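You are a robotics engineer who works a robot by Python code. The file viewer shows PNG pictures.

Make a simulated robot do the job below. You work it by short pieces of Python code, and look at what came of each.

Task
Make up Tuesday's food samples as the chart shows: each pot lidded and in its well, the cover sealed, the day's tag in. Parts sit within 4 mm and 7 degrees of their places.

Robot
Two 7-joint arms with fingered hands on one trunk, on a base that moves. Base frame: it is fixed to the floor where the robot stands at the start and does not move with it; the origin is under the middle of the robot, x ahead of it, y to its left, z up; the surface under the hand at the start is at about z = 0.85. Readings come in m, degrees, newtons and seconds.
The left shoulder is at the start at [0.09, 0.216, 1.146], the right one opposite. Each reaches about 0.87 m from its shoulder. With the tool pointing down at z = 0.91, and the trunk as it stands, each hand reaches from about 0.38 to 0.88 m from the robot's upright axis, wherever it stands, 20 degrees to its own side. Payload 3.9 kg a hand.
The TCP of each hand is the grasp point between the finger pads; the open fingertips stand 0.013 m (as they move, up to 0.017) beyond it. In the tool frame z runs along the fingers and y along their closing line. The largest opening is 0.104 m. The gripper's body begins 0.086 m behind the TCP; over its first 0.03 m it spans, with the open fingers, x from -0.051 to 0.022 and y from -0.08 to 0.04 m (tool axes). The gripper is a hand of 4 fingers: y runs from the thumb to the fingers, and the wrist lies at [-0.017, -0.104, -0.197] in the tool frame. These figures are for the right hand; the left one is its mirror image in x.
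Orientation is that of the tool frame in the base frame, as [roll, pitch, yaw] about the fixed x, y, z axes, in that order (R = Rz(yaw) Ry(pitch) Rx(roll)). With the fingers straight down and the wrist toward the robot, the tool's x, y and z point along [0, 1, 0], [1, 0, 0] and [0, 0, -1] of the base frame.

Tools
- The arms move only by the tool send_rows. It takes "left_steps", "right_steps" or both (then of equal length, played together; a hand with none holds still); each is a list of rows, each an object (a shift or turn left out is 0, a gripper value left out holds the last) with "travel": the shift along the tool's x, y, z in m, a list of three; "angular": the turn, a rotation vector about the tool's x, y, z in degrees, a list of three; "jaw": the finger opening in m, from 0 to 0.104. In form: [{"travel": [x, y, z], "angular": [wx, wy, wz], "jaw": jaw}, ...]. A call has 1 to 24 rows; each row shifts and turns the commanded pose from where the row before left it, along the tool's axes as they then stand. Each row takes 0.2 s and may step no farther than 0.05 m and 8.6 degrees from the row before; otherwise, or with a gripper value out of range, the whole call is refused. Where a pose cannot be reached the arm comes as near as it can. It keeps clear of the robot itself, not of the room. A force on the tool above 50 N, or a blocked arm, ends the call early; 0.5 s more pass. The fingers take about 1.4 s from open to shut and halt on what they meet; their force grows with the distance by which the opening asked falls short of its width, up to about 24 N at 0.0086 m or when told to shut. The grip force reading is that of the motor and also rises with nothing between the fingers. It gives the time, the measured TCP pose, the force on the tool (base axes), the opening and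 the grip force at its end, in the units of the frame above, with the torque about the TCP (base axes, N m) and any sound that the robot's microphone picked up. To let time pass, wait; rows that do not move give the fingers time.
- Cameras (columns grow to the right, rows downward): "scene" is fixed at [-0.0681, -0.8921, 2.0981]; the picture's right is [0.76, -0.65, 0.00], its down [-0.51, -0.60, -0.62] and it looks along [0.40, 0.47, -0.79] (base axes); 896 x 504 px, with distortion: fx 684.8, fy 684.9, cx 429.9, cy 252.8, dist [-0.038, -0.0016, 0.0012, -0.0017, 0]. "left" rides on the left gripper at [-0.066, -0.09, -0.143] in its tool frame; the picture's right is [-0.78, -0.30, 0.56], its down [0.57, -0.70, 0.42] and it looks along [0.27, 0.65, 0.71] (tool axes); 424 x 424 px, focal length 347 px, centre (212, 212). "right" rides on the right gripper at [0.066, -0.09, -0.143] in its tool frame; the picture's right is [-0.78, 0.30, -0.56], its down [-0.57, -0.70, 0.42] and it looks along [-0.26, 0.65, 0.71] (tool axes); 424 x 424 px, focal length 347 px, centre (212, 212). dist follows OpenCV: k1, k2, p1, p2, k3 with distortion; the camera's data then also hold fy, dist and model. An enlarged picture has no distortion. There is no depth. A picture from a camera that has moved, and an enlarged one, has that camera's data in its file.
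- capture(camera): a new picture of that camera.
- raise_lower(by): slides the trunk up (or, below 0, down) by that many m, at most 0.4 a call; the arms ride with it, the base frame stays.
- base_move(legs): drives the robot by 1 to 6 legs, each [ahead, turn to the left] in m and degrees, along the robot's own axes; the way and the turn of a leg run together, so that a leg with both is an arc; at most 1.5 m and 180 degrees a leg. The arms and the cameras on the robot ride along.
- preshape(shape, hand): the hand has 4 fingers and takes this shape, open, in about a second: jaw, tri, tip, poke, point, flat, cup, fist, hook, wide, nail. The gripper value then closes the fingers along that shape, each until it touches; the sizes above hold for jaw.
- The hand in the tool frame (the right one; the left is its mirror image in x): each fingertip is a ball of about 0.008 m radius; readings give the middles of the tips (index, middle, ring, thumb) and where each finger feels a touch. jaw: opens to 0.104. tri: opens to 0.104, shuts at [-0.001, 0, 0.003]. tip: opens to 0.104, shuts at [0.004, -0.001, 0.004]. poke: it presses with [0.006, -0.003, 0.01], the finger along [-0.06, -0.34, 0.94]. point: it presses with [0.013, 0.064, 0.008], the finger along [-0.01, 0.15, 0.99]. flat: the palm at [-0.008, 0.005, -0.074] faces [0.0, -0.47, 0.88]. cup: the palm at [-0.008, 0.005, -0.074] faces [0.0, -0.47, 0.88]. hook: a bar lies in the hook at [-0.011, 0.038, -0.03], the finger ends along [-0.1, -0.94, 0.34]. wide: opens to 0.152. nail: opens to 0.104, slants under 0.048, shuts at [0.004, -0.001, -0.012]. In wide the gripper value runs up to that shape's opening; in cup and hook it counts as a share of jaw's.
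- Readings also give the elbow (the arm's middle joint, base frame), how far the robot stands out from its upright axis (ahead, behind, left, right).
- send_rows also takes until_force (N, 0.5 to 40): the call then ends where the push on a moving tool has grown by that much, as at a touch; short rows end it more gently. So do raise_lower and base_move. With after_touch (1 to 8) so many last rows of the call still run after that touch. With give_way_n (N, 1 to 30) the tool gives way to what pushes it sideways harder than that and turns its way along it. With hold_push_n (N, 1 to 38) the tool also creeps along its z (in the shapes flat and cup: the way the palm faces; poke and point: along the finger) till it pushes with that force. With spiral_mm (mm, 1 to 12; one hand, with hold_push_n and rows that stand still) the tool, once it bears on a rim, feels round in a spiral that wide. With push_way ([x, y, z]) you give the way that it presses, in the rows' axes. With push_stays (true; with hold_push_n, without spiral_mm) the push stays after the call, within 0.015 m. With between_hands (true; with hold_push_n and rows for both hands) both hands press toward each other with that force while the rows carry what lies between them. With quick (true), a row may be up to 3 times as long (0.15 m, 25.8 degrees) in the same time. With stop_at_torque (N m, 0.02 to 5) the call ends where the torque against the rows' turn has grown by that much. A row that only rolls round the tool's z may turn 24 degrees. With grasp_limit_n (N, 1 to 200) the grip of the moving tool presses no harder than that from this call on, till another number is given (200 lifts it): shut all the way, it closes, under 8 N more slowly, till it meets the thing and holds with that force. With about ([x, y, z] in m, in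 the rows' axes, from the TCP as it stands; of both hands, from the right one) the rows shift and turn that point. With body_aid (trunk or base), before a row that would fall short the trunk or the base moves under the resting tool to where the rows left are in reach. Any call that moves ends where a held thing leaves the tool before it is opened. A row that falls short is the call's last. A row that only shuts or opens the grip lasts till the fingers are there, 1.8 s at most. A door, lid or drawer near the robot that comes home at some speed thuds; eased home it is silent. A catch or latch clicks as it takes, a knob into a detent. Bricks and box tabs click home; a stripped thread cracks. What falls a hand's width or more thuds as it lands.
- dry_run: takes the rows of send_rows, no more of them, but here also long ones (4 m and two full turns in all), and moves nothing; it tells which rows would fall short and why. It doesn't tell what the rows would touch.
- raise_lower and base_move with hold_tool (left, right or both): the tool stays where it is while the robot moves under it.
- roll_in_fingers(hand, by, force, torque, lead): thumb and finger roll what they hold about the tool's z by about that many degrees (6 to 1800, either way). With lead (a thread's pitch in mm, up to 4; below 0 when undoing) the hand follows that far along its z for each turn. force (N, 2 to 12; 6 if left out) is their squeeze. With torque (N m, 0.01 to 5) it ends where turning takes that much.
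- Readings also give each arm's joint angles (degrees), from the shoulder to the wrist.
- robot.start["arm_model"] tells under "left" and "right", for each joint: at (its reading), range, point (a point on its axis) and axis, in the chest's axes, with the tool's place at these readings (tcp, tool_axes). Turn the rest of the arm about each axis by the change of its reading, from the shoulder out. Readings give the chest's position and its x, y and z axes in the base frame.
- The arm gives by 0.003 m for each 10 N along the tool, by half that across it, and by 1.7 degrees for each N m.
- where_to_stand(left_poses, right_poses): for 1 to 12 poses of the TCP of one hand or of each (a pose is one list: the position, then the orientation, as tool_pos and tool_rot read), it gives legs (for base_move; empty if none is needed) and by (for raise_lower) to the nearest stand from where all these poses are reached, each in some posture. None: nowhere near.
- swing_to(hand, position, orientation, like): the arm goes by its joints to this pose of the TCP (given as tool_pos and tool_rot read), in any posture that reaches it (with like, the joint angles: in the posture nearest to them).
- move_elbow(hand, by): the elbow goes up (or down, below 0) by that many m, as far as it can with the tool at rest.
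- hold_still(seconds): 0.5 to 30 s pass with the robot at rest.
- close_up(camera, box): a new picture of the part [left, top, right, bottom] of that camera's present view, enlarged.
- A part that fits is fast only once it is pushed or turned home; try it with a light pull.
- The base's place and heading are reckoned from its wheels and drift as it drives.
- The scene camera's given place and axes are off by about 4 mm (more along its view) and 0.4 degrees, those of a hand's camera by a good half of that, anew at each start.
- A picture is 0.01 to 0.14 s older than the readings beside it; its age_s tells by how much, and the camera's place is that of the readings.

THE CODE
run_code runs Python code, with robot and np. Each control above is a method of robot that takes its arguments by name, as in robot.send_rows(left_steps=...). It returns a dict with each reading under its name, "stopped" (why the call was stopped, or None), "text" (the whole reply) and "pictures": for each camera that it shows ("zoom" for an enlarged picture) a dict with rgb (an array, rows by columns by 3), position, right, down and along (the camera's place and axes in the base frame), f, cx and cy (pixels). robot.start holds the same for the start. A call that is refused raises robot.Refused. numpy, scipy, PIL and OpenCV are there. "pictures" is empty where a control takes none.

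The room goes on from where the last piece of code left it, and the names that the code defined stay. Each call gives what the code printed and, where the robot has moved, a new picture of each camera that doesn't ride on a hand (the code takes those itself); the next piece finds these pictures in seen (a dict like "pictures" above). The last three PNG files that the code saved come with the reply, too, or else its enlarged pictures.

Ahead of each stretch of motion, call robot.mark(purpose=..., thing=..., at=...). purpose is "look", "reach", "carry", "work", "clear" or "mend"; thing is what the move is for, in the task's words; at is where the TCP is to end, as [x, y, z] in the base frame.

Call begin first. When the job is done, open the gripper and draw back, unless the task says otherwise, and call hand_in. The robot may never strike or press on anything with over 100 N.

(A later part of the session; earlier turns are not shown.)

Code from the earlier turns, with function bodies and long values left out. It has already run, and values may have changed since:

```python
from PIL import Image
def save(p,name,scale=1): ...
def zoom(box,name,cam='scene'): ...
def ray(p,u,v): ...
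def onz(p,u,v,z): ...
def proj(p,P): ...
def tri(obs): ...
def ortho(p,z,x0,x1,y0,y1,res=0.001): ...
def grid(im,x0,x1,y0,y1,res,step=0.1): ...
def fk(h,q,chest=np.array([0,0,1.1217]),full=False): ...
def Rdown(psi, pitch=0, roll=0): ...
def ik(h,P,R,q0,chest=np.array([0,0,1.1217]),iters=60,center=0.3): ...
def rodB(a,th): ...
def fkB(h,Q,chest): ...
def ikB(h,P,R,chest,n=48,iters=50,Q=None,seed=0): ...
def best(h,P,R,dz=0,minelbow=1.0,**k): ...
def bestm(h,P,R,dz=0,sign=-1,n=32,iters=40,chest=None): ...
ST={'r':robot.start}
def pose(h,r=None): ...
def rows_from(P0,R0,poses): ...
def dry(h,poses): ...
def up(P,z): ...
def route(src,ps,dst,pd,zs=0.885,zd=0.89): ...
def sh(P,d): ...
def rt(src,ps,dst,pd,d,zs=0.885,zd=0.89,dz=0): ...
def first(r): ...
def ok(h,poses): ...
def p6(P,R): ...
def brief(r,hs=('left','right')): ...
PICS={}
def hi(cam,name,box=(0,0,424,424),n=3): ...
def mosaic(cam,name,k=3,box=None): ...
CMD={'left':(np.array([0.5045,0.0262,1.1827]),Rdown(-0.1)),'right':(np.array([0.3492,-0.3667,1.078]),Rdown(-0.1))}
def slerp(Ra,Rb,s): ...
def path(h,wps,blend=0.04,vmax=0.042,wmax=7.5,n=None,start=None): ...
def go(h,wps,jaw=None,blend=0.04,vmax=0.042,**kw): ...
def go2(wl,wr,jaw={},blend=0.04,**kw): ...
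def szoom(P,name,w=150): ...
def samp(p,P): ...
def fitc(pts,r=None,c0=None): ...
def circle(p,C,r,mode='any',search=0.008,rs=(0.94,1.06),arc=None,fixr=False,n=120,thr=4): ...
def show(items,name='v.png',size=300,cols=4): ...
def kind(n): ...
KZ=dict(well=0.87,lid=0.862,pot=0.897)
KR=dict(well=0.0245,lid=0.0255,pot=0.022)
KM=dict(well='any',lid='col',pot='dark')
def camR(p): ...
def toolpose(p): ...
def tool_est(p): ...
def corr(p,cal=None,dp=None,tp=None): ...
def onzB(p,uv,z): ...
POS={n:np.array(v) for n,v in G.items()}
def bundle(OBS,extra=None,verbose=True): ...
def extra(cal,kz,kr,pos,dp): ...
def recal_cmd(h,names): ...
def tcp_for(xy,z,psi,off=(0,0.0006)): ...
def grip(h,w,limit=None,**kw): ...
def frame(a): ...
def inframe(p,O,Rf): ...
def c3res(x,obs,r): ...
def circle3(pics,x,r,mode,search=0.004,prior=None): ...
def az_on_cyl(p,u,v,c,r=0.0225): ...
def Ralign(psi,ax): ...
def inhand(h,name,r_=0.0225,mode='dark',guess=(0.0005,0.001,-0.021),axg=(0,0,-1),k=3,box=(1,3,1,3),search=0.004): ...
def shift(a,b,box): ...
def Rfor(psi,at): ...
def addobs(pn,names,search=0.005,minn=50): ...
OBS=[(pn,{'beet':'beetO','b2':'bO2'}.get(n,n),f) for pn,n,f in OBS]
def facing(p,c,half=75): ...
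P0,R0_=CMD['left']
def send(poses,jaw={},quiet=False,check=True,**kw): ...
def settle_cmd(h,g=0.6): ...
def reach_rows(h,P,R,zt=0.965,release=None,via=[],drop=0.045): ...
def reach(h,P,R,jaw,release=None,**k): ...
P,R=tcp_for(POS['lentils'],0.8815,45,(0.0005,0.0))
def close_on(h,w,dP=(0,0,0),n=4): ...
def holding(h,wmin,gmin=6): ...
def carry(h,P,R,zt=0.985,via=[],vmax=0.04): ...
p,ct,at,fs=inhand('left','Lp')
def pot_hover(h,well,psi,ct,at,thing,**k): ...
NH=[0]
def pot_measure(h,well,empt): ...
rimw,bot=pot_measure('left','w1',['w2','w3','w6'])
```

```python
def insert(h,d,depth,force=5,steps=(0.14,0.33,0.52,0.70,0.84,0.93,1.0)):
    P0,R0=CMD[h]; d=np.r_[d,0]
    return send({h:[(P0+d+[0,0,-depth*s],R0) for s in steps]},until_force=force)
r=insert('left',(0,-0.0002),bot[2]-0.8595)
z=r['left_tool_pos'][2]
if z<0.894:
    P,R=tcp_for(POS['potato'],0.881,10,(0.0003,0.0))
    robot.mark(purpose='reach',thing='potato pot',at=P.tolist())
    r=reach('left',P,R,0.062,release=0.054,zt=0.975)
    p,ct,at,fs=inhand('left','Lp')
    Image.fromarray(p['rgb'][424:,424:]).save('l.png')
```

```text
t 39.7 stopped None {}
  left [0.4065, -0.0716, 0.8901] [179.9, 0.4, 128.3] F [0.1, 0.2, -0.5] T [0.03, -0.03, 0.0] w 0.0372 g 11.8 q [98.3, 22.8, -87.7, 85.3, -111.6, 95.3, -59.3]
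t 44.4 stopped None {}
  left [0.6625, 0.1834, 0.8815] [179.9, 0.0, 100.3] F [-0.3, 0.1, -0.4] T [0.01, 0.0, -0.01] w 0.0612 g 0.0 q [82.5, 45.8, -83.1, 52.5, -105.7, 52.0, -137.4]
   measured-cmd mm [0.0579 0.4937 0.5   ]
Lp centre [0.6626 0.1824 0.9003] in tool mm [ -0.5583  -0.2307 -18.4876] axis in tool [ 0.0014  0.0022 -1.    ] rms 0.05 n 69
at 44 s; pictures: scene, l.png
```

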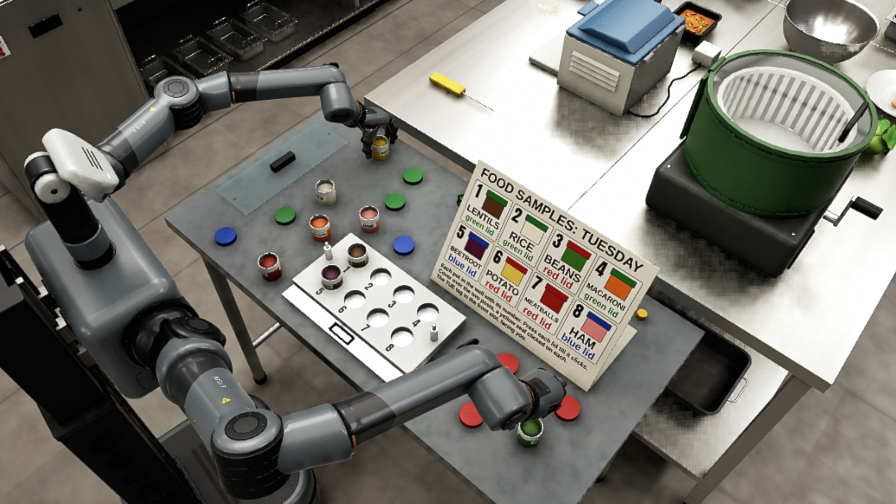

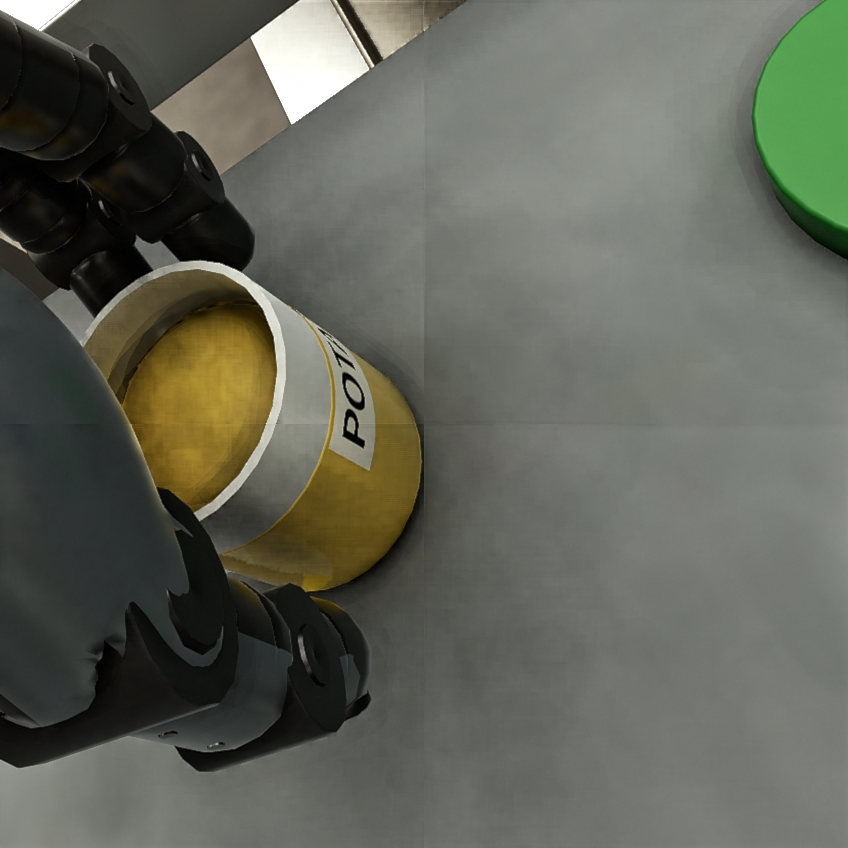

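```python
def grab_and_hover(h,well,psi,thing,empt,ct0,**k):
    R=CMD[h][1]; d=R@np.array([ct0[0]-(0.0002 if h=='left' else -0.0002),0,0]); d[2]=-(0.0195+ct0[2])
    r=close_on(h,0.033,np.clip(d,-0.002,0.002),n=5)
    if not holding(h,0.034): print('NOT HOLDING'); return None
    p,ct,at,fs=inhand(h,'Lp')
    r=pot_hover(h,well,psi,ct,at,thing,**k)
    if r['stopped']: return None
    return pot_measure(h,well,empt)
rimw,bot=grab_and_hover('left','w6',-28,'potato pot to well 6',['w2','w3','w7','w8','w4'],ct)
```

```text
t 45.9 stopped None {}
  left [0.6639, 0.1819, 0.8822] [179.9, 0.0, 100.3] F [-0.4, -0.7, -0.5] T [0.01, 0.0, -0.01] w 0.0362 g 11.6 q [82.6, 45.5, -83.1, 52.3, -105.8, 52.0, -137.3]
   tips [[-0.0092, 0.0273, 0.0043], [0.0109, 0.0285, 0.004], [0.0293, -0.0075, -0.061], [0.0001, -0.0261, 0.0035]] touch [[-0.0067, 0.0219, 0.0041], [0.0094, 0.0221, 0.0039], None, [-0.0001, -0.0219, 0.0034]]
Lp centre [0.6635 0.1824 0.9018] in tool mm [  0.6998   0.4593 -19.7902] axis in tool [ 0.0066  0.0099 -0.9999] rms 0.07 n 68
t 50.2 stopped None {}
  left [0.3376, -0.1544, 0.9175] [179.5, 0.0, 62.1] F [-0.8, 0.0, -0.3] T [0.04, 0.0, -0.02] w 0.0365 g 10.0 q [97.3, 30.8, -81.9, 103.2, -117.3, 66.2, -106.5]
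   measured-cmd mm [ 1.3343 -0.9535 -1.2056]
H2 centre [ 0.3373 -0.1538  0.9375] in tool mm [  0.8051  -0.0731 -19.2614] axis in tool [ 0.0046  0.0041 -1.    ] rms 0.05 n 58
    w2 [ 1.8226 -4.192 ] 22.94 26 0.18
    w3 [ 1.2611 -0.0083] 23.58 82 0.12
    w7 [ 1.0177 -0.1113] 23.59 119 0.1
    w8 [ 1.1288 -0.243 ] 23.58 117 0.11
    w4 [ 1.3477 -0.2166] 23.57 120 0.11
   rim-well mm [ 0.4612 -0.7428] bottom-well [ 0.5629 -1.0518] z 0.888512971146643
   bottom left [ 1.2914 -0.7691] 50 0.06
   bottom scene [ 0.3429 -0.6617] 56 0.09
at 50 s; pictures: scene, v.png, s.png
```

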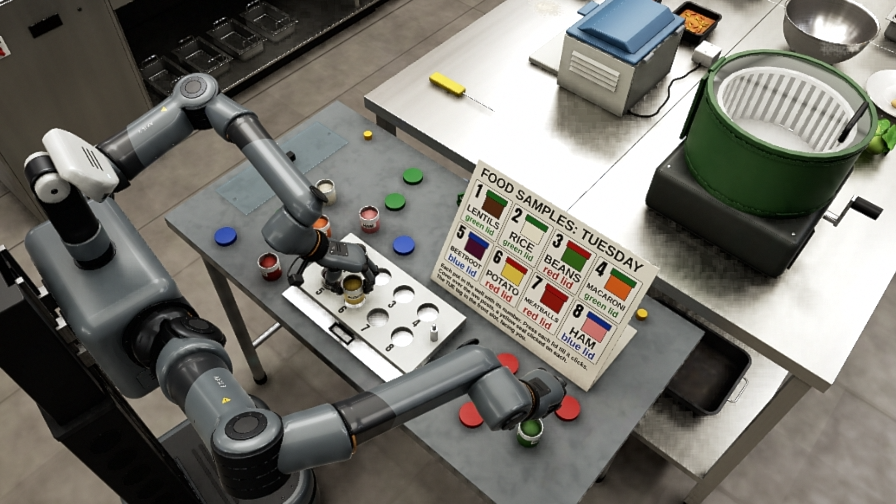

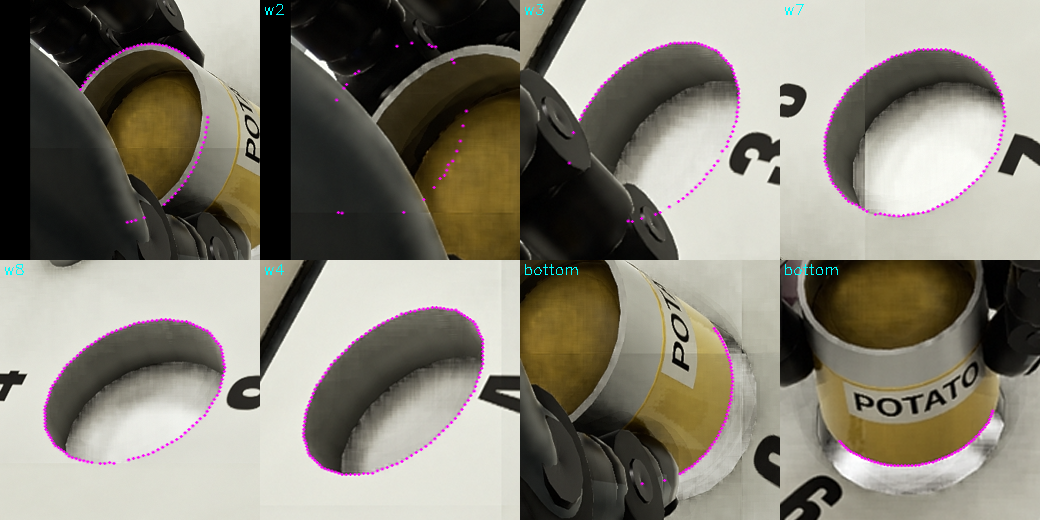

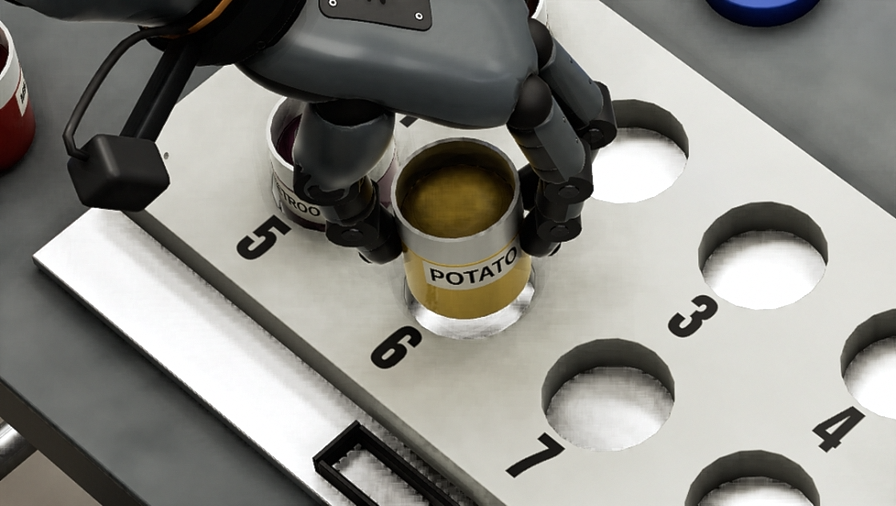

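```python
def next_pot(h,name,psi,thing,**k):
    P,R=tcp_for(POS[name],0.881,psi,(0.0003 if h=='left' else -0.0003,0.0))
    robot.mark(purpose='reach',thing=thing,at=P.tolist())
    r=reach(h,P,R,0.062,**k)
    if r['stopped']: return None
    p,ct,at,fs=inhand(h,'Lp',guess=(0,0,-0.0195))
    return ct if (abs(ct[0])<0.003 and abs(ct[1])<0.004 and abs(ct[2]+0.0195)<0.003) else None
r=insert('left',(0.0002,0.0009),bot[2]-0.8595)
assert r['left_tool_pos'][2]<0.894
ct=next_pot('left','rice',-12,'rice pot',release=0.054,zt=0.975)
rimw,bot=grab_and_hover('left','w2',-28,'rice pot to well 2',['w3','w7','w8','w4'],ct,zt=0.97)
```

```text
t 52.1 stopped None {}
  left [0.3376, -0.1522, 0.8886] [179.5, 0.0, 62.1] F [-0.3, -0.3, -0.6] T [0.03, 0.01, -0.02] w 0.0365 g 9.9 q [95.4, 29.5, -84.2, 102.9, -120.6, 64.6, -104.6]
t 56.6 stopped None {}
  left [0.4676, 0.1443, 0.8828] [179.7, 0.1, 77.9] F [0.7, 0.2, -0.9] T [-0.02, 0.02, 0.02] w 0.0614 g 0.1 q [80.7, 74.3, -84.4, 107.1, -112.7, 48.6, -129.7]
   measured-cmd mm [-0.2857  0.771   1.8   ]
Lp centre [0.4683 0.1437 0.9011] in tool mm [  0.8053   0.601  -17.713 ] axis in tool [ 0.001  -0.0039 -1.    ] rms 0.06 n 65
t 58.0 stopped None {}
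  left [0.4667, 0.1436, 0.8804] [179.7, 0.1, 78.0] F [0.4, -0.6, 0.1] T [0.01, -0.02, -0.02] w 0.0353 g 12.8 q [80.5, 74.2, -84.4, 107.1, -113.0, 48.5, -129.5]
   tips [[-0.0082, 0.0271, 0.0041], [0.0109, 0.0267, 0.0034], [0.0302, -0.0067, -0.0607], [-0.0002, -0.0269, 0.0035]] touch [[-0.007, 0.0219, 0.003], [0.0088, 0.0218, 0.0042], None, [0.0002, -0.0212, 0.0024]]
Lp centre [0.4671 0.1439 0.9015] in tool mm [  0.3499   0.6627 -21.1771] axis in tool [-0.0067  0.0054 -1.    ] rms 0.06 n 67
t 61.2 stopped None {}
  left [0.4167, -0.1429, 0.9161] [179.6, 0.4, 62.1] F [-0.7, -0.2, -1.7] T [0.03, -0.01, 0.04] w 0.0372 g 11.5 q [95.3, 32.5, -82.8, 91.1, -112.8, 59.0, -119.9]
   measured-cmd mm [ 1.3958 -0.9885 -1.2225]
H3 centre [ 0.4163 -0.1431  0.9384] in tool mm [ -0.3374   0.1631 -21.2062] axis in tool [-0.0262  0.0083 -0.9996] rms 0.05 n 48
    w3 [0.0395 0.5633] 23.48 118 0.1
    w4 [-0.0993  0.7867] 23.45 119 0.12
   rim-well mm [ 0.2311 -1.2918] bottom-well [ 0.6443 -0.3525] z 0.8894016623071453
   bottom left [ 1.1268 -0.3307] 47 0.08
   bottom scene [ 0.7633 -0.5329] 51 0.1
at 61 s; pictures: scene, v.png, s.png
```

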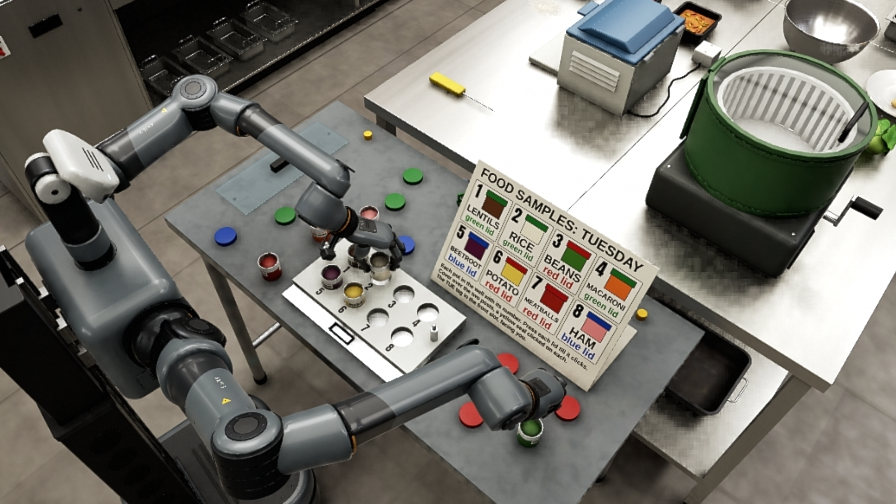

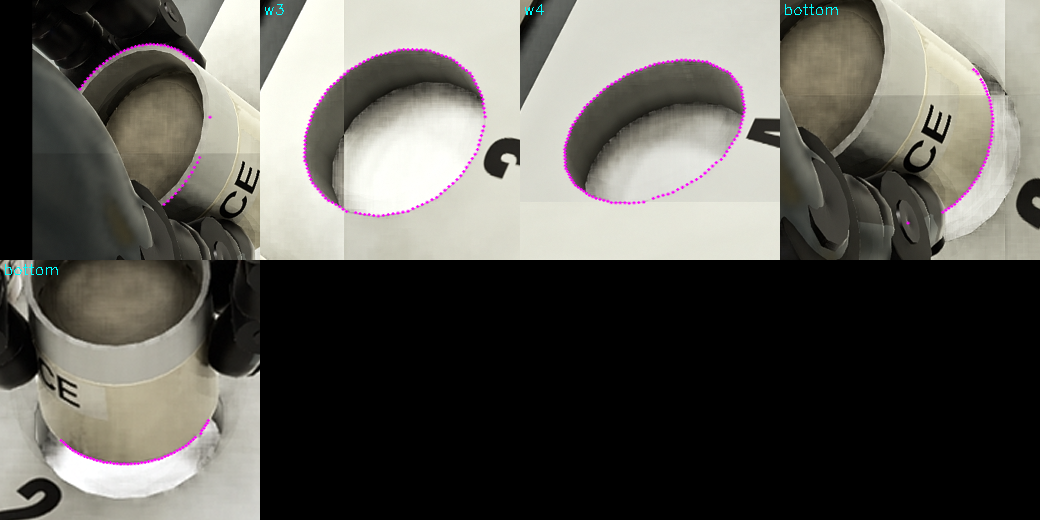

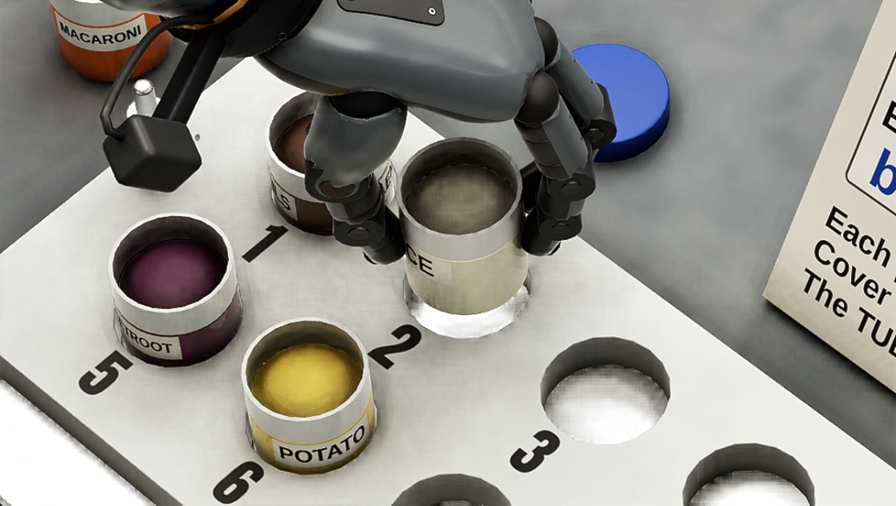

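```python
r=insert('left',(-0.0006,0.0006),0.0278)
assert r['left_tool_pos'][2]<0.893
ct=next_pot('left','mac',-22,'macaroni pot',release=0.054,zt=0.97)
rimw,bot=grab_and_hover('left','w4',-32,'macaroni pot to well 4',['w3','w7','w8'],ct,zt=0.975)
```

```text
t 63.1 stopped None {}
  left [0.4151, -0.1409, 0.8897] [179.6, 0.4, 62.1] F [0.4, 0.3, -0.2] T [0.01, 0.02, -0.01] w 0.0372 g 11.5 q [93.4, 31.3, -84.6, 90.9, -115.7, 57.3, -117.9]
t 66.9 stopped None {}
  left [0.3926, 0.0587, 0.8811] [179.7, 0.3, 68.0] F [-0.1, 0.4, 0.2] T [0.01, -0.02, 0.0] w 0.0622 g 0.1 q [84.9, 68.9, -85.5, 119.0, -118.2, 52.2, -120.6]
   measured-cmd mm [-0.8531  0.6392  0.1   ]
Lp centre [0.3944 0.0583 0.9005] in tool mm [  0.4849   0.95   -18.8306] axis in tool [-0.0009  0.0006 -1.    ] rms 0.05 n 62
t 69.0 stopped None {}
  left [0.3924, 0.0585, 0.8792] [179.7, 0.3, 68.0] F [0.5, -0.4, -0.4] T [0.02, 0.02, -0.01] w 0.0372 g 11.7 q [84.7, 68.8, -85.5, 119.0, -118.4, 52.2, -120.5]
   tips [[-0.0085, 0.0271, 0.0046], [0.011, 0.027, 0.0037], [0.0301, -0.0049, -0.0639], [0.0006, -0.0283, 0.0032]] touch [[-0.0075, 0.0215, 0.0035], [0.0091, 0.0212, 0.0038], None, [0.001, -0.0209, 0.0026]]
Lp centre [0.3921 0.0585 0.9011] in tool mm [  0.1299  -0.0476 -21.154 ] axis in tool [-0.0028  0.0065 -1.    ] rms 0.07 n 66
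t 72.5 stopped None {}
  left [0.4357, -0.2814, 0.9169] [179.5, 0.1, 58.2] F [0.1, -0.8, -0.1] T [0.03, 0.01, -0.03] w 0.0373 g 12.1 q [99.2, 4.9, -80.9, 56.1, -107.0, 56.6, -132.8]
   measured-cmd mm [ 0.0419 -0.8024 -0.4465]
H4 centre [ 0.437  -0.2821  0.9382] in tool mm [  0.3338   1.1325 -20.3604] axis in tool [-0.003   0.0028 -1.    ] rms 0.11 n 63
    w8 [ 0.0963 -0.4797] 23.57 64 0.09
   rim-well mm [ 1.3843 -1.6826] bottom-well [ 1.6387 -1.727 ] z 0.8891829520215427
   bottom left [ 1.9424 -1.3741] 49 0.07
   bottom scene [ 1.4462 -0.4574] 57 0.12
at 73 s; pictures: scene, v.png, s.png
```

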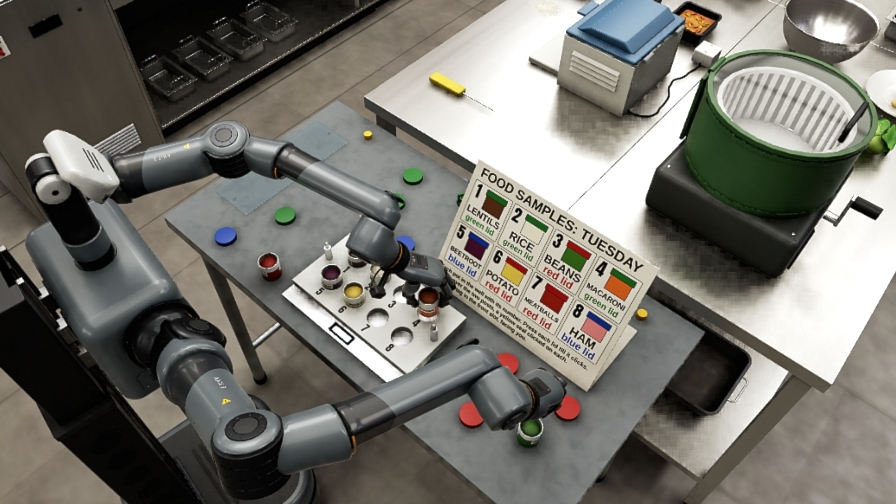

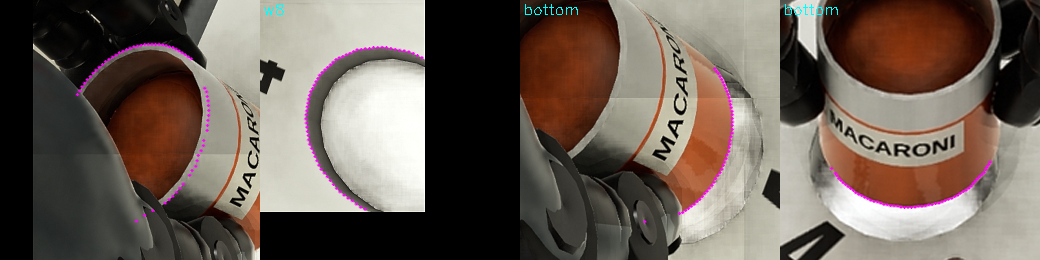

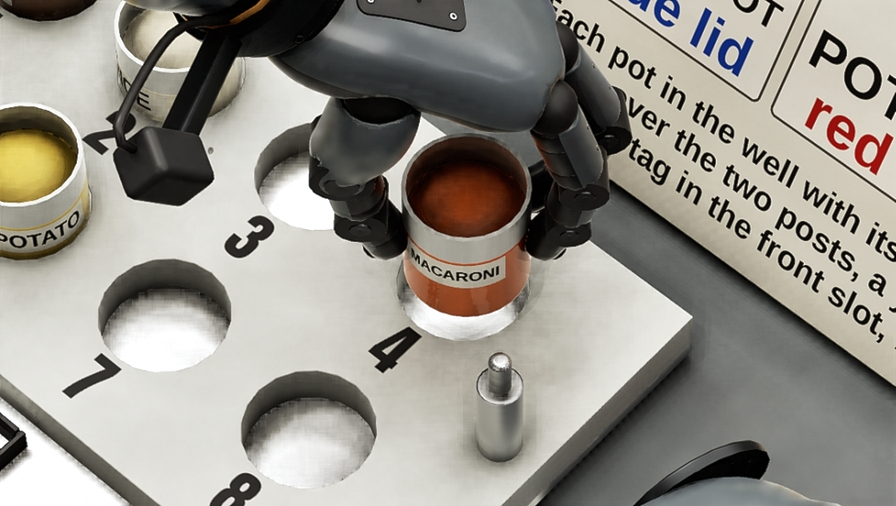

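```python
sR=corr(PICS['S_trayR']); sL=corr(PICS['S_trayL'])
for nm,p_,uv in (('postR',sR,(608,353)),('postL',sL,(317,187))):
    g=onz(p_,*uv,KZ['well']); f=circle(p_,g,0.008,'light',search=0.003,rs=(0.85,1.15),arc=facing(p_,g,80),n=60,thr=2); print(nm,f['c'],f['r'],f['n'],f['rms']); POS[nm]=f['c'][:2]
print('post gap',np.linalg.norm(POS['postL']-POS['postR']))
r=insert('left',(-0.0013,0.0009),0.0278)
assert r['left_tool_pos'][2]<0.893
ct=next_pot('left','ham',-25,'ham pot',release=0.054,zt=0.965)
rimw,bot=grab_and_hover('left','w8',-20,'ham pot to well 8',['w3','w7'],ct,zt=0.975)
```

```text
postR [ 0.4035 -0.3384  0.8768] 0.007987737595377607 60 0.058112503159092166
postL [ 0.3593 -0.0255  0.8768] 0.007891518344257336 60 0.05987018744538151
post gap 0.3159257244718262
t 74.2 stopped None {}
  left [0.4347, -0.2808, 0.8899] [179.5, 0.1, 58.1] F [-0.9, 0.4, -0.4] T [-0.01, 0.01, 0.03] w 0.0372 g 13.0 q [97.3, 3.7, -82.8, 55.6, -108.6, 54.5, -131.5]
t 78.5 stopped None {}
  left [0.497, 0.0056, 0.8815] [179.6, 0.0, 65.0] F [0.1, 0.3, 0.3] T [0.0, 0.04, -0.01] w 0.0608 g 0.0 q [85.2, 51.5, -84.0, 91.4, -109.3, 48.6, -137.3]
   measured-cmd mm [ 0.2183 -0.0124  0.5   ]
Lp centre [0.4974 0.006  0.9001] in tool mm [  0.7044   0.4281 -18.4366] axis in tool [ 0.0036  0.0016 -1.    ] rms 0.05 n 68
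t 80.0 stopped None {}
  left [0.4971, 0.0055, 0.8816] [179.6, -0.1, 65.1] F [-0.3, -0.5, 0.4] T [-0.04, 0.0, 0.02] w 0.0361 g 11.8 q [85.2, 51.5, -84.0, 91.3, -109.3, 48.6, -137.3]
   tips [[-0.0082, 0.0266, 0.0046], [0.0117, 0.0268, 0.004], [0.03, -0.0068, -0.0606], [0.0001, -0.0258, 0.002]] touch [[-0.0076, 0.0217, 0.0037], [0.009, 0.0215, 0.0044], None, [0.001, -0.0212, 0.0032]]
Lp centre [0.4985 0.0061 0.9004] in tool mm [  1.2607   1.2495 -18.5725] axis in tool [ 0.0034  0.0037 -1.    ] rms 0.06 n 68
t 83.5 stopped None {}
  left [0.3565, -0.2922, 0.9194] [179.6, 0.1, 70.3] F [-0.7, 0.3, 0.1] T [0.01, -0.02, -0.01] w 0.0379 g 14.1 q [105.5, 2.2, -82.1, 67.3, -112.1, 68.4, -105.8]
   measured-cmd mm [ 1.6405  0.1805 -0.5232]
H5 centre [ 0.3565 -0.2921  0.9404] in tool mm [  0.4418  -0.2999 -20.6414] axis in tool [ 0.0177  0.016  -0.9997] rms 0.08 n 57
    w7 [0.4619 0.4492] 23.53 53 0.14
   rim-well mm [ 0.088 -0.455] bottom-well [-0.6172 -1.1621] z 0.8914064418229082
   bottom left [ 1.0504 -0.8017] 47 0.07
   bottom scene [ 0.4344 -1.5099] 59 0.1
at 83 s; pictures: scene, v.png, s.png
```

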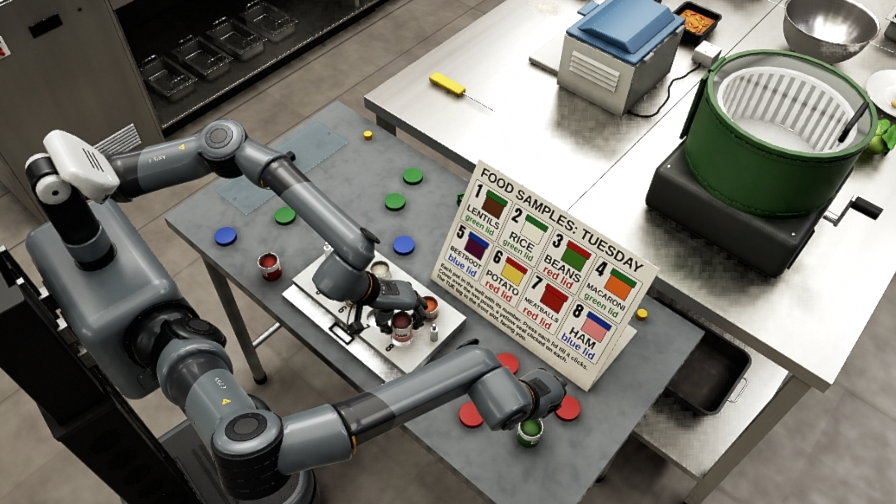

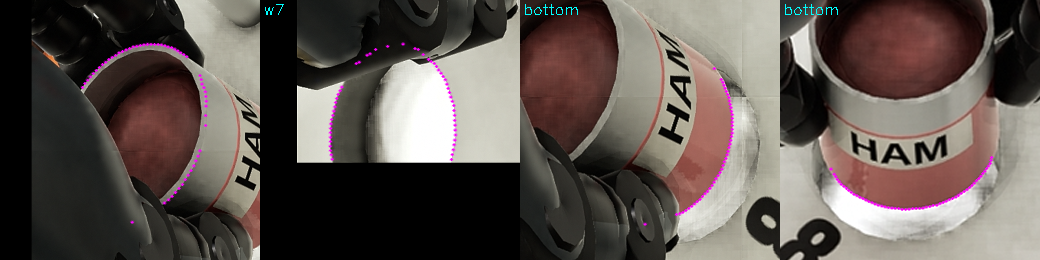

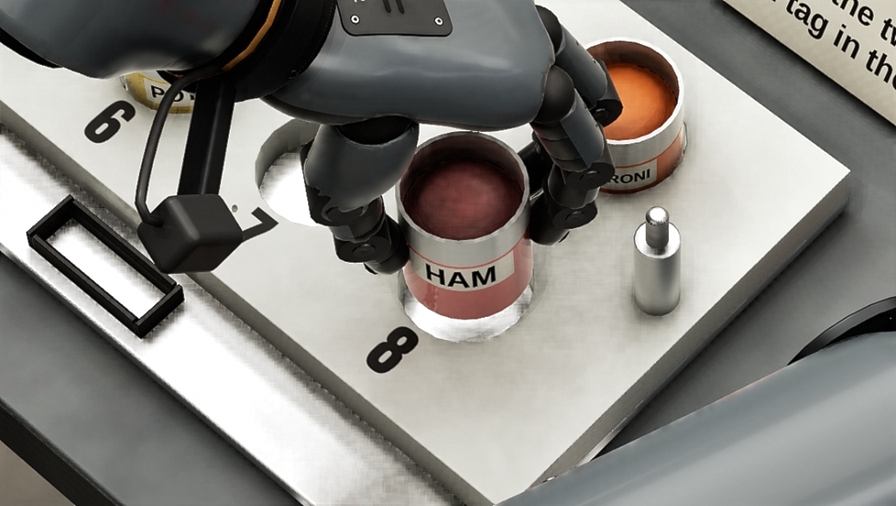

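```python
r=insert('left',(-0.0005,0.0010),0.0298)
assert r['left_tool_pos'][2]<0.893
ct=next_pot('left','meat',0,'meatballs pot',release=0.053,zt=0.97)
rimw,bot=grab_and_hover('left','w7',-22,'meatballs pot to well 7',['w3'],ct,zt=0.975)
```

```text
t 85.4 stopped None {}
  left [0.3553, -0.2914, 0.8904] [179.6, 0.1, 70.2] F [0.5, 0.6, -0.5] T [-0.05, 0.03, 0.02] w 0.0379 g 13.5 q [103.5, 0.9, -84.5, 67.2, -114.0, 66.3, -103.8]
t 89.9 stopped None {}
  left [0.2437, 0.0353, 0.8803] [180.0, 0.0, 90.3] F [-0.5, 0.6, 0.3] T [0.0, 0.02, 0.0] w 0.061 g 0.1 q [96.0, 53.6, -89.9, 140.9, -124.4, 84.6, -67.0]
   measured-cmd mm [ 0.4492 -2.0979 -0.7   ]
Lp centre [0.2428 0.0365 0.901 ] in tool mm [  1.6959  -0.4363 -20.0322] axis in tool [ 0.0052  0.0037 -1.    ] rms 0.07 n 55
t 91.4 stopped None {}
  left [0.242, 0.0381, 0.881] [180.0, 0.0, 90.3] F [0.0, 0.2, 0.5] T [-0.02, -0.02, 0.01] w 0.0359 g 11.7 q [95.9, 54.1, -90.0, 141.3, -124.5, 84.5, -67.0]
   tips [[-0.0094, 0.0266, 0.0041], [0.0103, 0.0272, 0.0044], [0.0299, -0.0073, -0.0604], [-0.0001, -0.0267, 0.0026]] touch [[-0.0086, 0.0218, 0.0049], [0.0093, 0.0224, 0.0037], None, [0.0004, -0.0207, 0.0034]]
Lp centre [0.2415 0.0382 0.902 ] in tool mm [  0.2919  -0.1116 -21.064 ] axis in tool [-0.0022  0.0123 -0.9999] rms 0.05 n 58
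t 94.6 stopped None {}
  left [0.3465, -0.2225, 0.9173] [179.4, 0.1, 68.3] F [0.7, 0.3, -1.4] T [-0.04, 0.03, -0.01] w 0.037 g 11.3 q [103.2, 16.5, -83.7, 87.3, -114.2, 67.9, -101.4]
   measured-cmd mm [-0.2677  0.2083 -0.1374]
H6 centre [ 0.3458 -0.2232  0.9383] in tool mm [ -0.128    0.0055 -20.383 ] axis in tool [-0.0165  0.015  -0.9998] rms 0.07 n 55
    w3 [-0.1322 -4.2119] 23.12 27 0.19
   rim-well mm [-0.9004 -0.855 ] bottom-well [-0.8807 -0.0657] z 0.8893188603715192
   bottom left [-0.0889 -0.0602] 47 0.08
   bottom scene [-0.2329  0.6197] 60 0.11
at 95 s; pictures: scene, v.png, s.png
```

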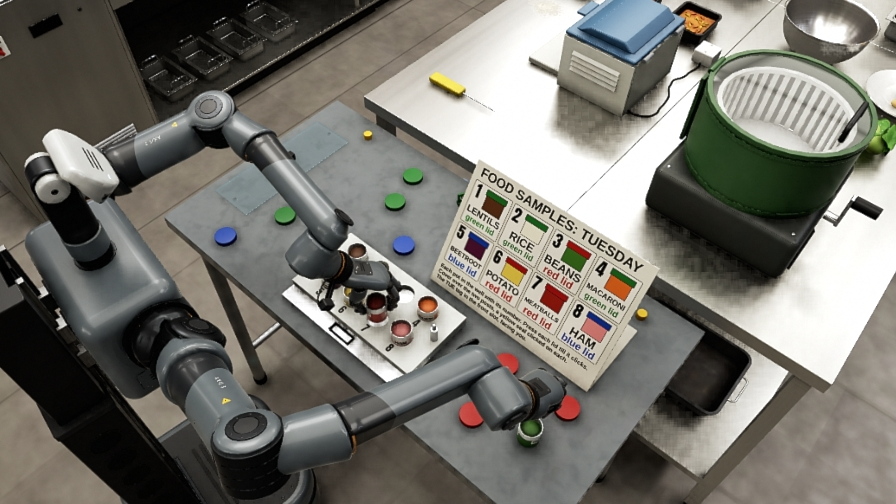

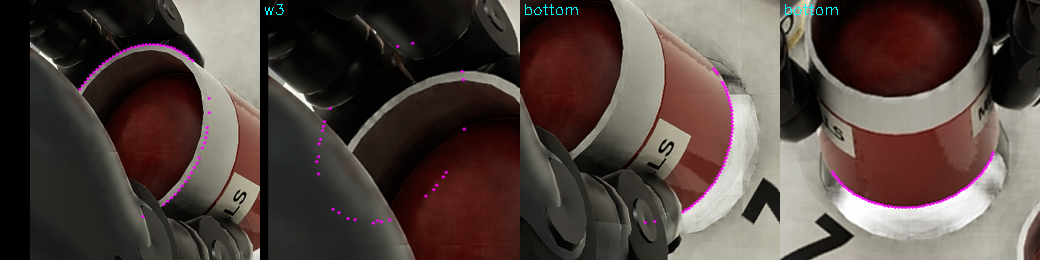

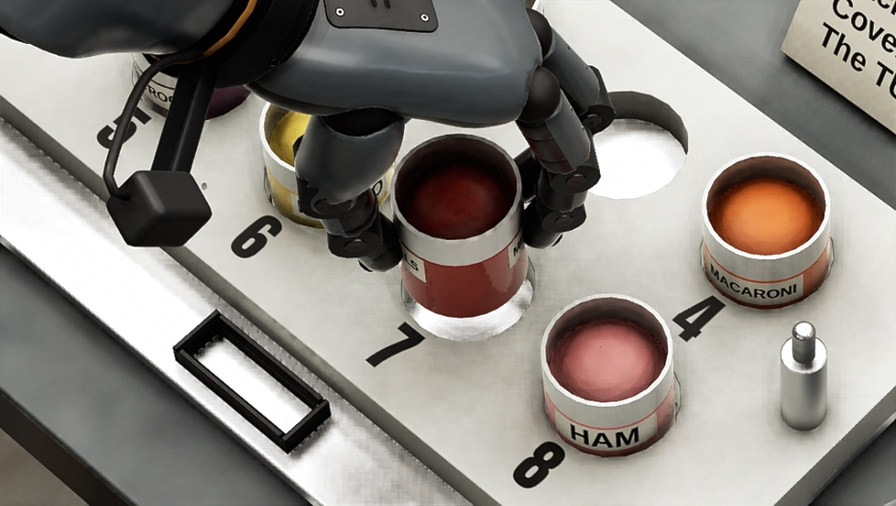

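```python
r=insert('left',(0.0006,0.0),0.028)
assert r['left_tool_pos'][2]<0.893
def pad(ps,n,h,front=False):
    return ([CMD[h]]*(n-len(ps))+ps) if front else ps+[ps[-1]]*(n-len(ps))
Pl,Rl=tcp_for(POS['g3'],0.895,-15,(0.0003,0)); Pr,Rr=tcp_for(POS['beans'],0.881,5,(-0.0003,0))
psl=reach_rows('left',Pl,Rl,zt=0.965,release=0.054)
psr=path('right',[(Pr+[0,0,0.05],Rr),(Pr+[0,0,0.012],Rr)],blend=0.03,vmax=0.02)+[(Pr+[0,0,0.004],Rr),(Pr,Rr)]
n=max(len(psl),len(psr)); print(len(psl),len(psr))
robot.mark(purpose='reach',thing='beans pot (right hand), green lid (left hand)',at=Pr.tolist())
r=send({'left':pad(psl,n,'left'),'right':pad(psr,n,'right',True)},{'left':{0:0.054,4:0.066},'right':{n-len(psr):0.062}})
settle_cmd('left');settle_cmd('right')
p,ct,at,fs=inhand('right','Rp',guess=(0,0,-0.0195))
Image.fromarray(p['rgb'][424:,:848]).save('r.png')
```

```text
t 96.5 stopped None {}
  left [0.3458, -0.2219, 0.8916] [179.4, 0.1, 68.2] F [-0.5, -0.7, 0.3] T [-0.01, -0.02, -0.02] w 0.037 g 11.4 q [101.5, 15.1, -85.9, 86.8, -116.8, 66.2, -99.5]
17 9
t 101.3 stopped None {}
  left [0.3552, 0.1614, 0.895] [179.7, 0.1, 74.9] F [-0.2, 0.4, 0.2] T [0.0, 0.03, 0.02] w 0.0648 g 0.1 q [86.1, 92.1, -90.6, 131.3, -115.6, 47.3, -123.7]
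  right [0.4103, -0.6088, 0.8806] [179.8, -0.1, 94.7] F [0.0, -0.6, 0.2] T [0.02, -0.03, 0.01] w 0.0635 g 0.1 q [42.1, 107.7, -65.0, 89.2, 123.9, -33.1, -22.9]
   measured-cmd mm [-2.6317  0.6762  0.    ]
   measured-cmd mm [ 0.1971  0.5243 -0.4   ]
Rp centre [ 0.411  -0.6095  0.901 ] in tool mm [ -0.4614   0.0624 -19.9687] axis in tool [-0.0071  0.0026 -1.    ] rms 0.07 n 67
at 101 s; pictures: scene, r.png
```

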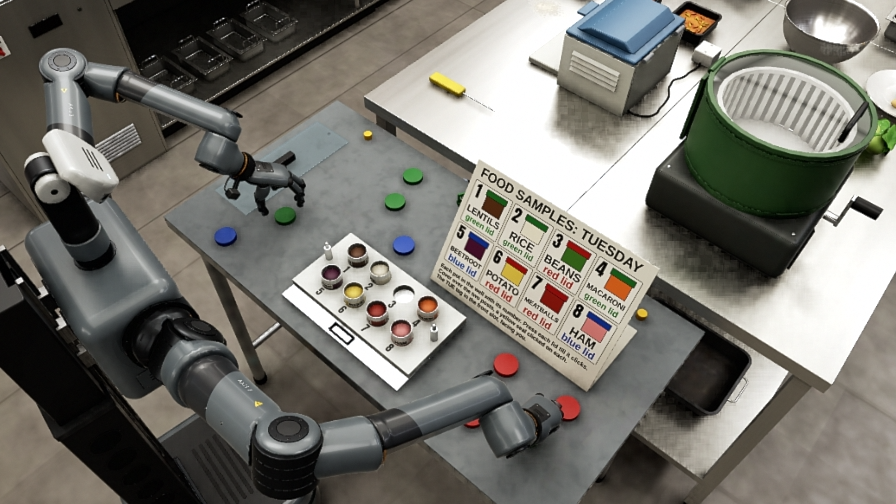

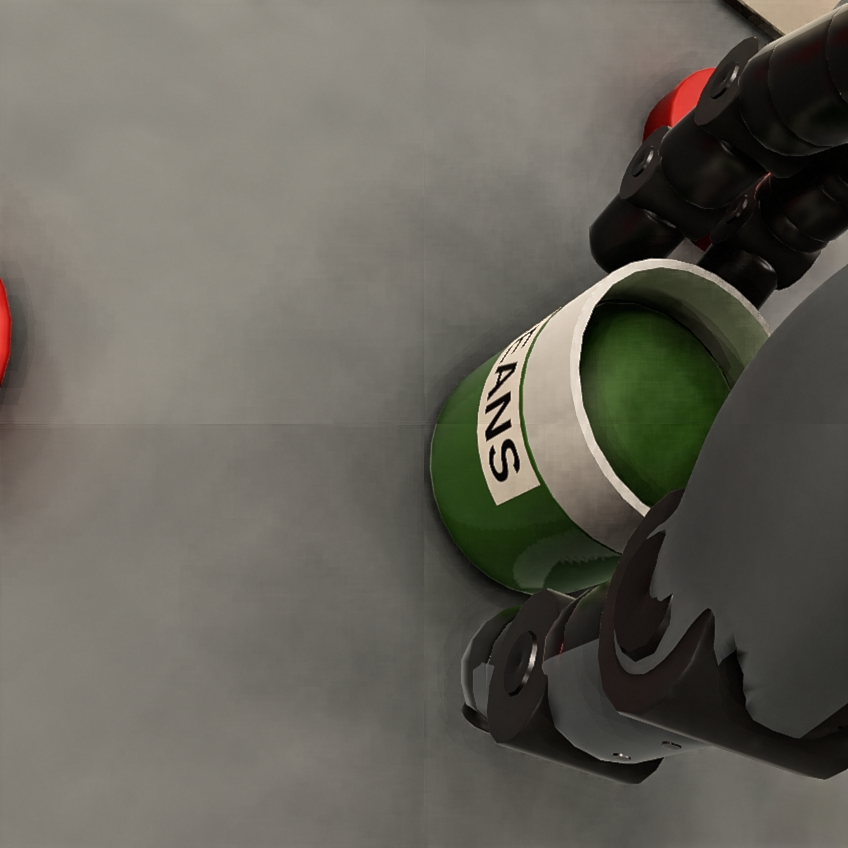

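```python
KZ['seat']=0.910;KR['seat']=0.0225;KM['seat']='any'
def kind(n): return 'well' if n[0]=='w' else 'seat' if n[0]=='p' and n[-1].isdigit() else 'lid' if n[-1].isdigit() else 'pot'
sa=corr(szoom((0.38,-0.11,0.905),'S_seatL')); sb=corr(szoom((0.39,-0.26,0.905),'S_seatR')); it=[]
for k,s_,pn in ((1,sa,'S_seatL'),(2,sa,'S_seatL'),(5,sa,'S_seatL'),(6,sa,'S_seatL'),(4,sb,'S_seatR'),(7,sb,'S_seatR'),(8,sb,'S_seatR')):
    f=circle(s_,(*POS['w%d'%k],0.910),0.0208,'light',search=0.003,rs=(0.95,1.03)); print(k,(f['c'][:2]-POS['w%d'%k])*1e3,f['r'],f['n'],f['rms']); it.append((s_,f,str(k)))
    POS['p%d'%k]=f['c'][:2]
show(it,'a.png',cols=4,size=260)
rimw,bot=grab_and_hover('right','w3',45,'beans pot to well 3',[],ct,zt=0.985)
Image.fromarray(PICS['H%d'%NH[0]]['rgb'][:,:848]).save('s.png')
```

```text
1 [-0.3783 -0.044 ] 0.02077843027838973 120 0.07547583521272484
2 [-1.4315 -1.7474] 0.02079335042357962 120 0.07318851392837582
5 [ 0.5976 -0.9617] 0.020780461720605624 120 0.07283296362715545
6 [ 0.0464 -0.8435] 0.020789074182085126 120 0.0732180073844597
4 [-1.2786 -1.3569] 0.0207906276501931 120 0.06524299613426886
7 [-0.704  -0.2086] 0.020774765279120293 120 0.07561078510674406
8 [-1.1013 -0.2106] 0.02079054507829105 120 0.06517761954365507
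t 103.4 stopped None {}
  right [0.4105, -0.611, 0.8818] [179.8, -0.1, 94.8] F [0.6, 0.4, 0.4] T [-0.03, -0.04, -0.02] w 0.0355 g 7.3 q [42.1, 107.8, -64.9, 89.1, 124.1, -33.2, -23.2]
   tips [[0.0088, 0.0256, 0.0037], [-0.0102, 0.025, 0.0034], [-0.0285, -0.0047, -0.0645], [0.0, -0.0288, 0.0035]] touch [[0.0073, 0.0205, 0.0036], [-0.0086, 0.0188, 0.0038], None, [0.0002, -0.023, 0.0023]]
Lp centre [ 0.4078 -0.6105  0.9017] in tool mm [  0.527   -2.6446 -20.0299] axis in tool [-0.0051  0.0107 -0.9999] rms 0.06 n 66
t 107.3 stopped None {}
  right [0.4272, -0.2098, 0.9204] [179.5, -0.1, 135.2] F [-0.4, 0.2, -0.6] T [-0.01, 0.01, -0.02] w 0.0358 g 8.6 q [50.5, 90.5, -53.9, 127.3, 87.4, -44.0, 6.5]
   measured-cmd mm [-0.977  -0.2458  1.9141]
H7 centre [ 0.4262 -0.2114  0.9404] in tool mm [  0.4208  -2.6316 -20.2877] axis in tool [-0.0096  0.0254 -0.9996] rms 0.06 n 51
   rim-well mm [ 0.4159 -0.3481] bottom-well [-0.5034 -0.5501] z 0.8913630525268728
   bottom right [ 0.6048 -0.0113] 50 0.1
   bottom scene [1.4485 0.7108] 56 0.14
at 107 s; pictures: scene, a.png, v.png, s.png
```

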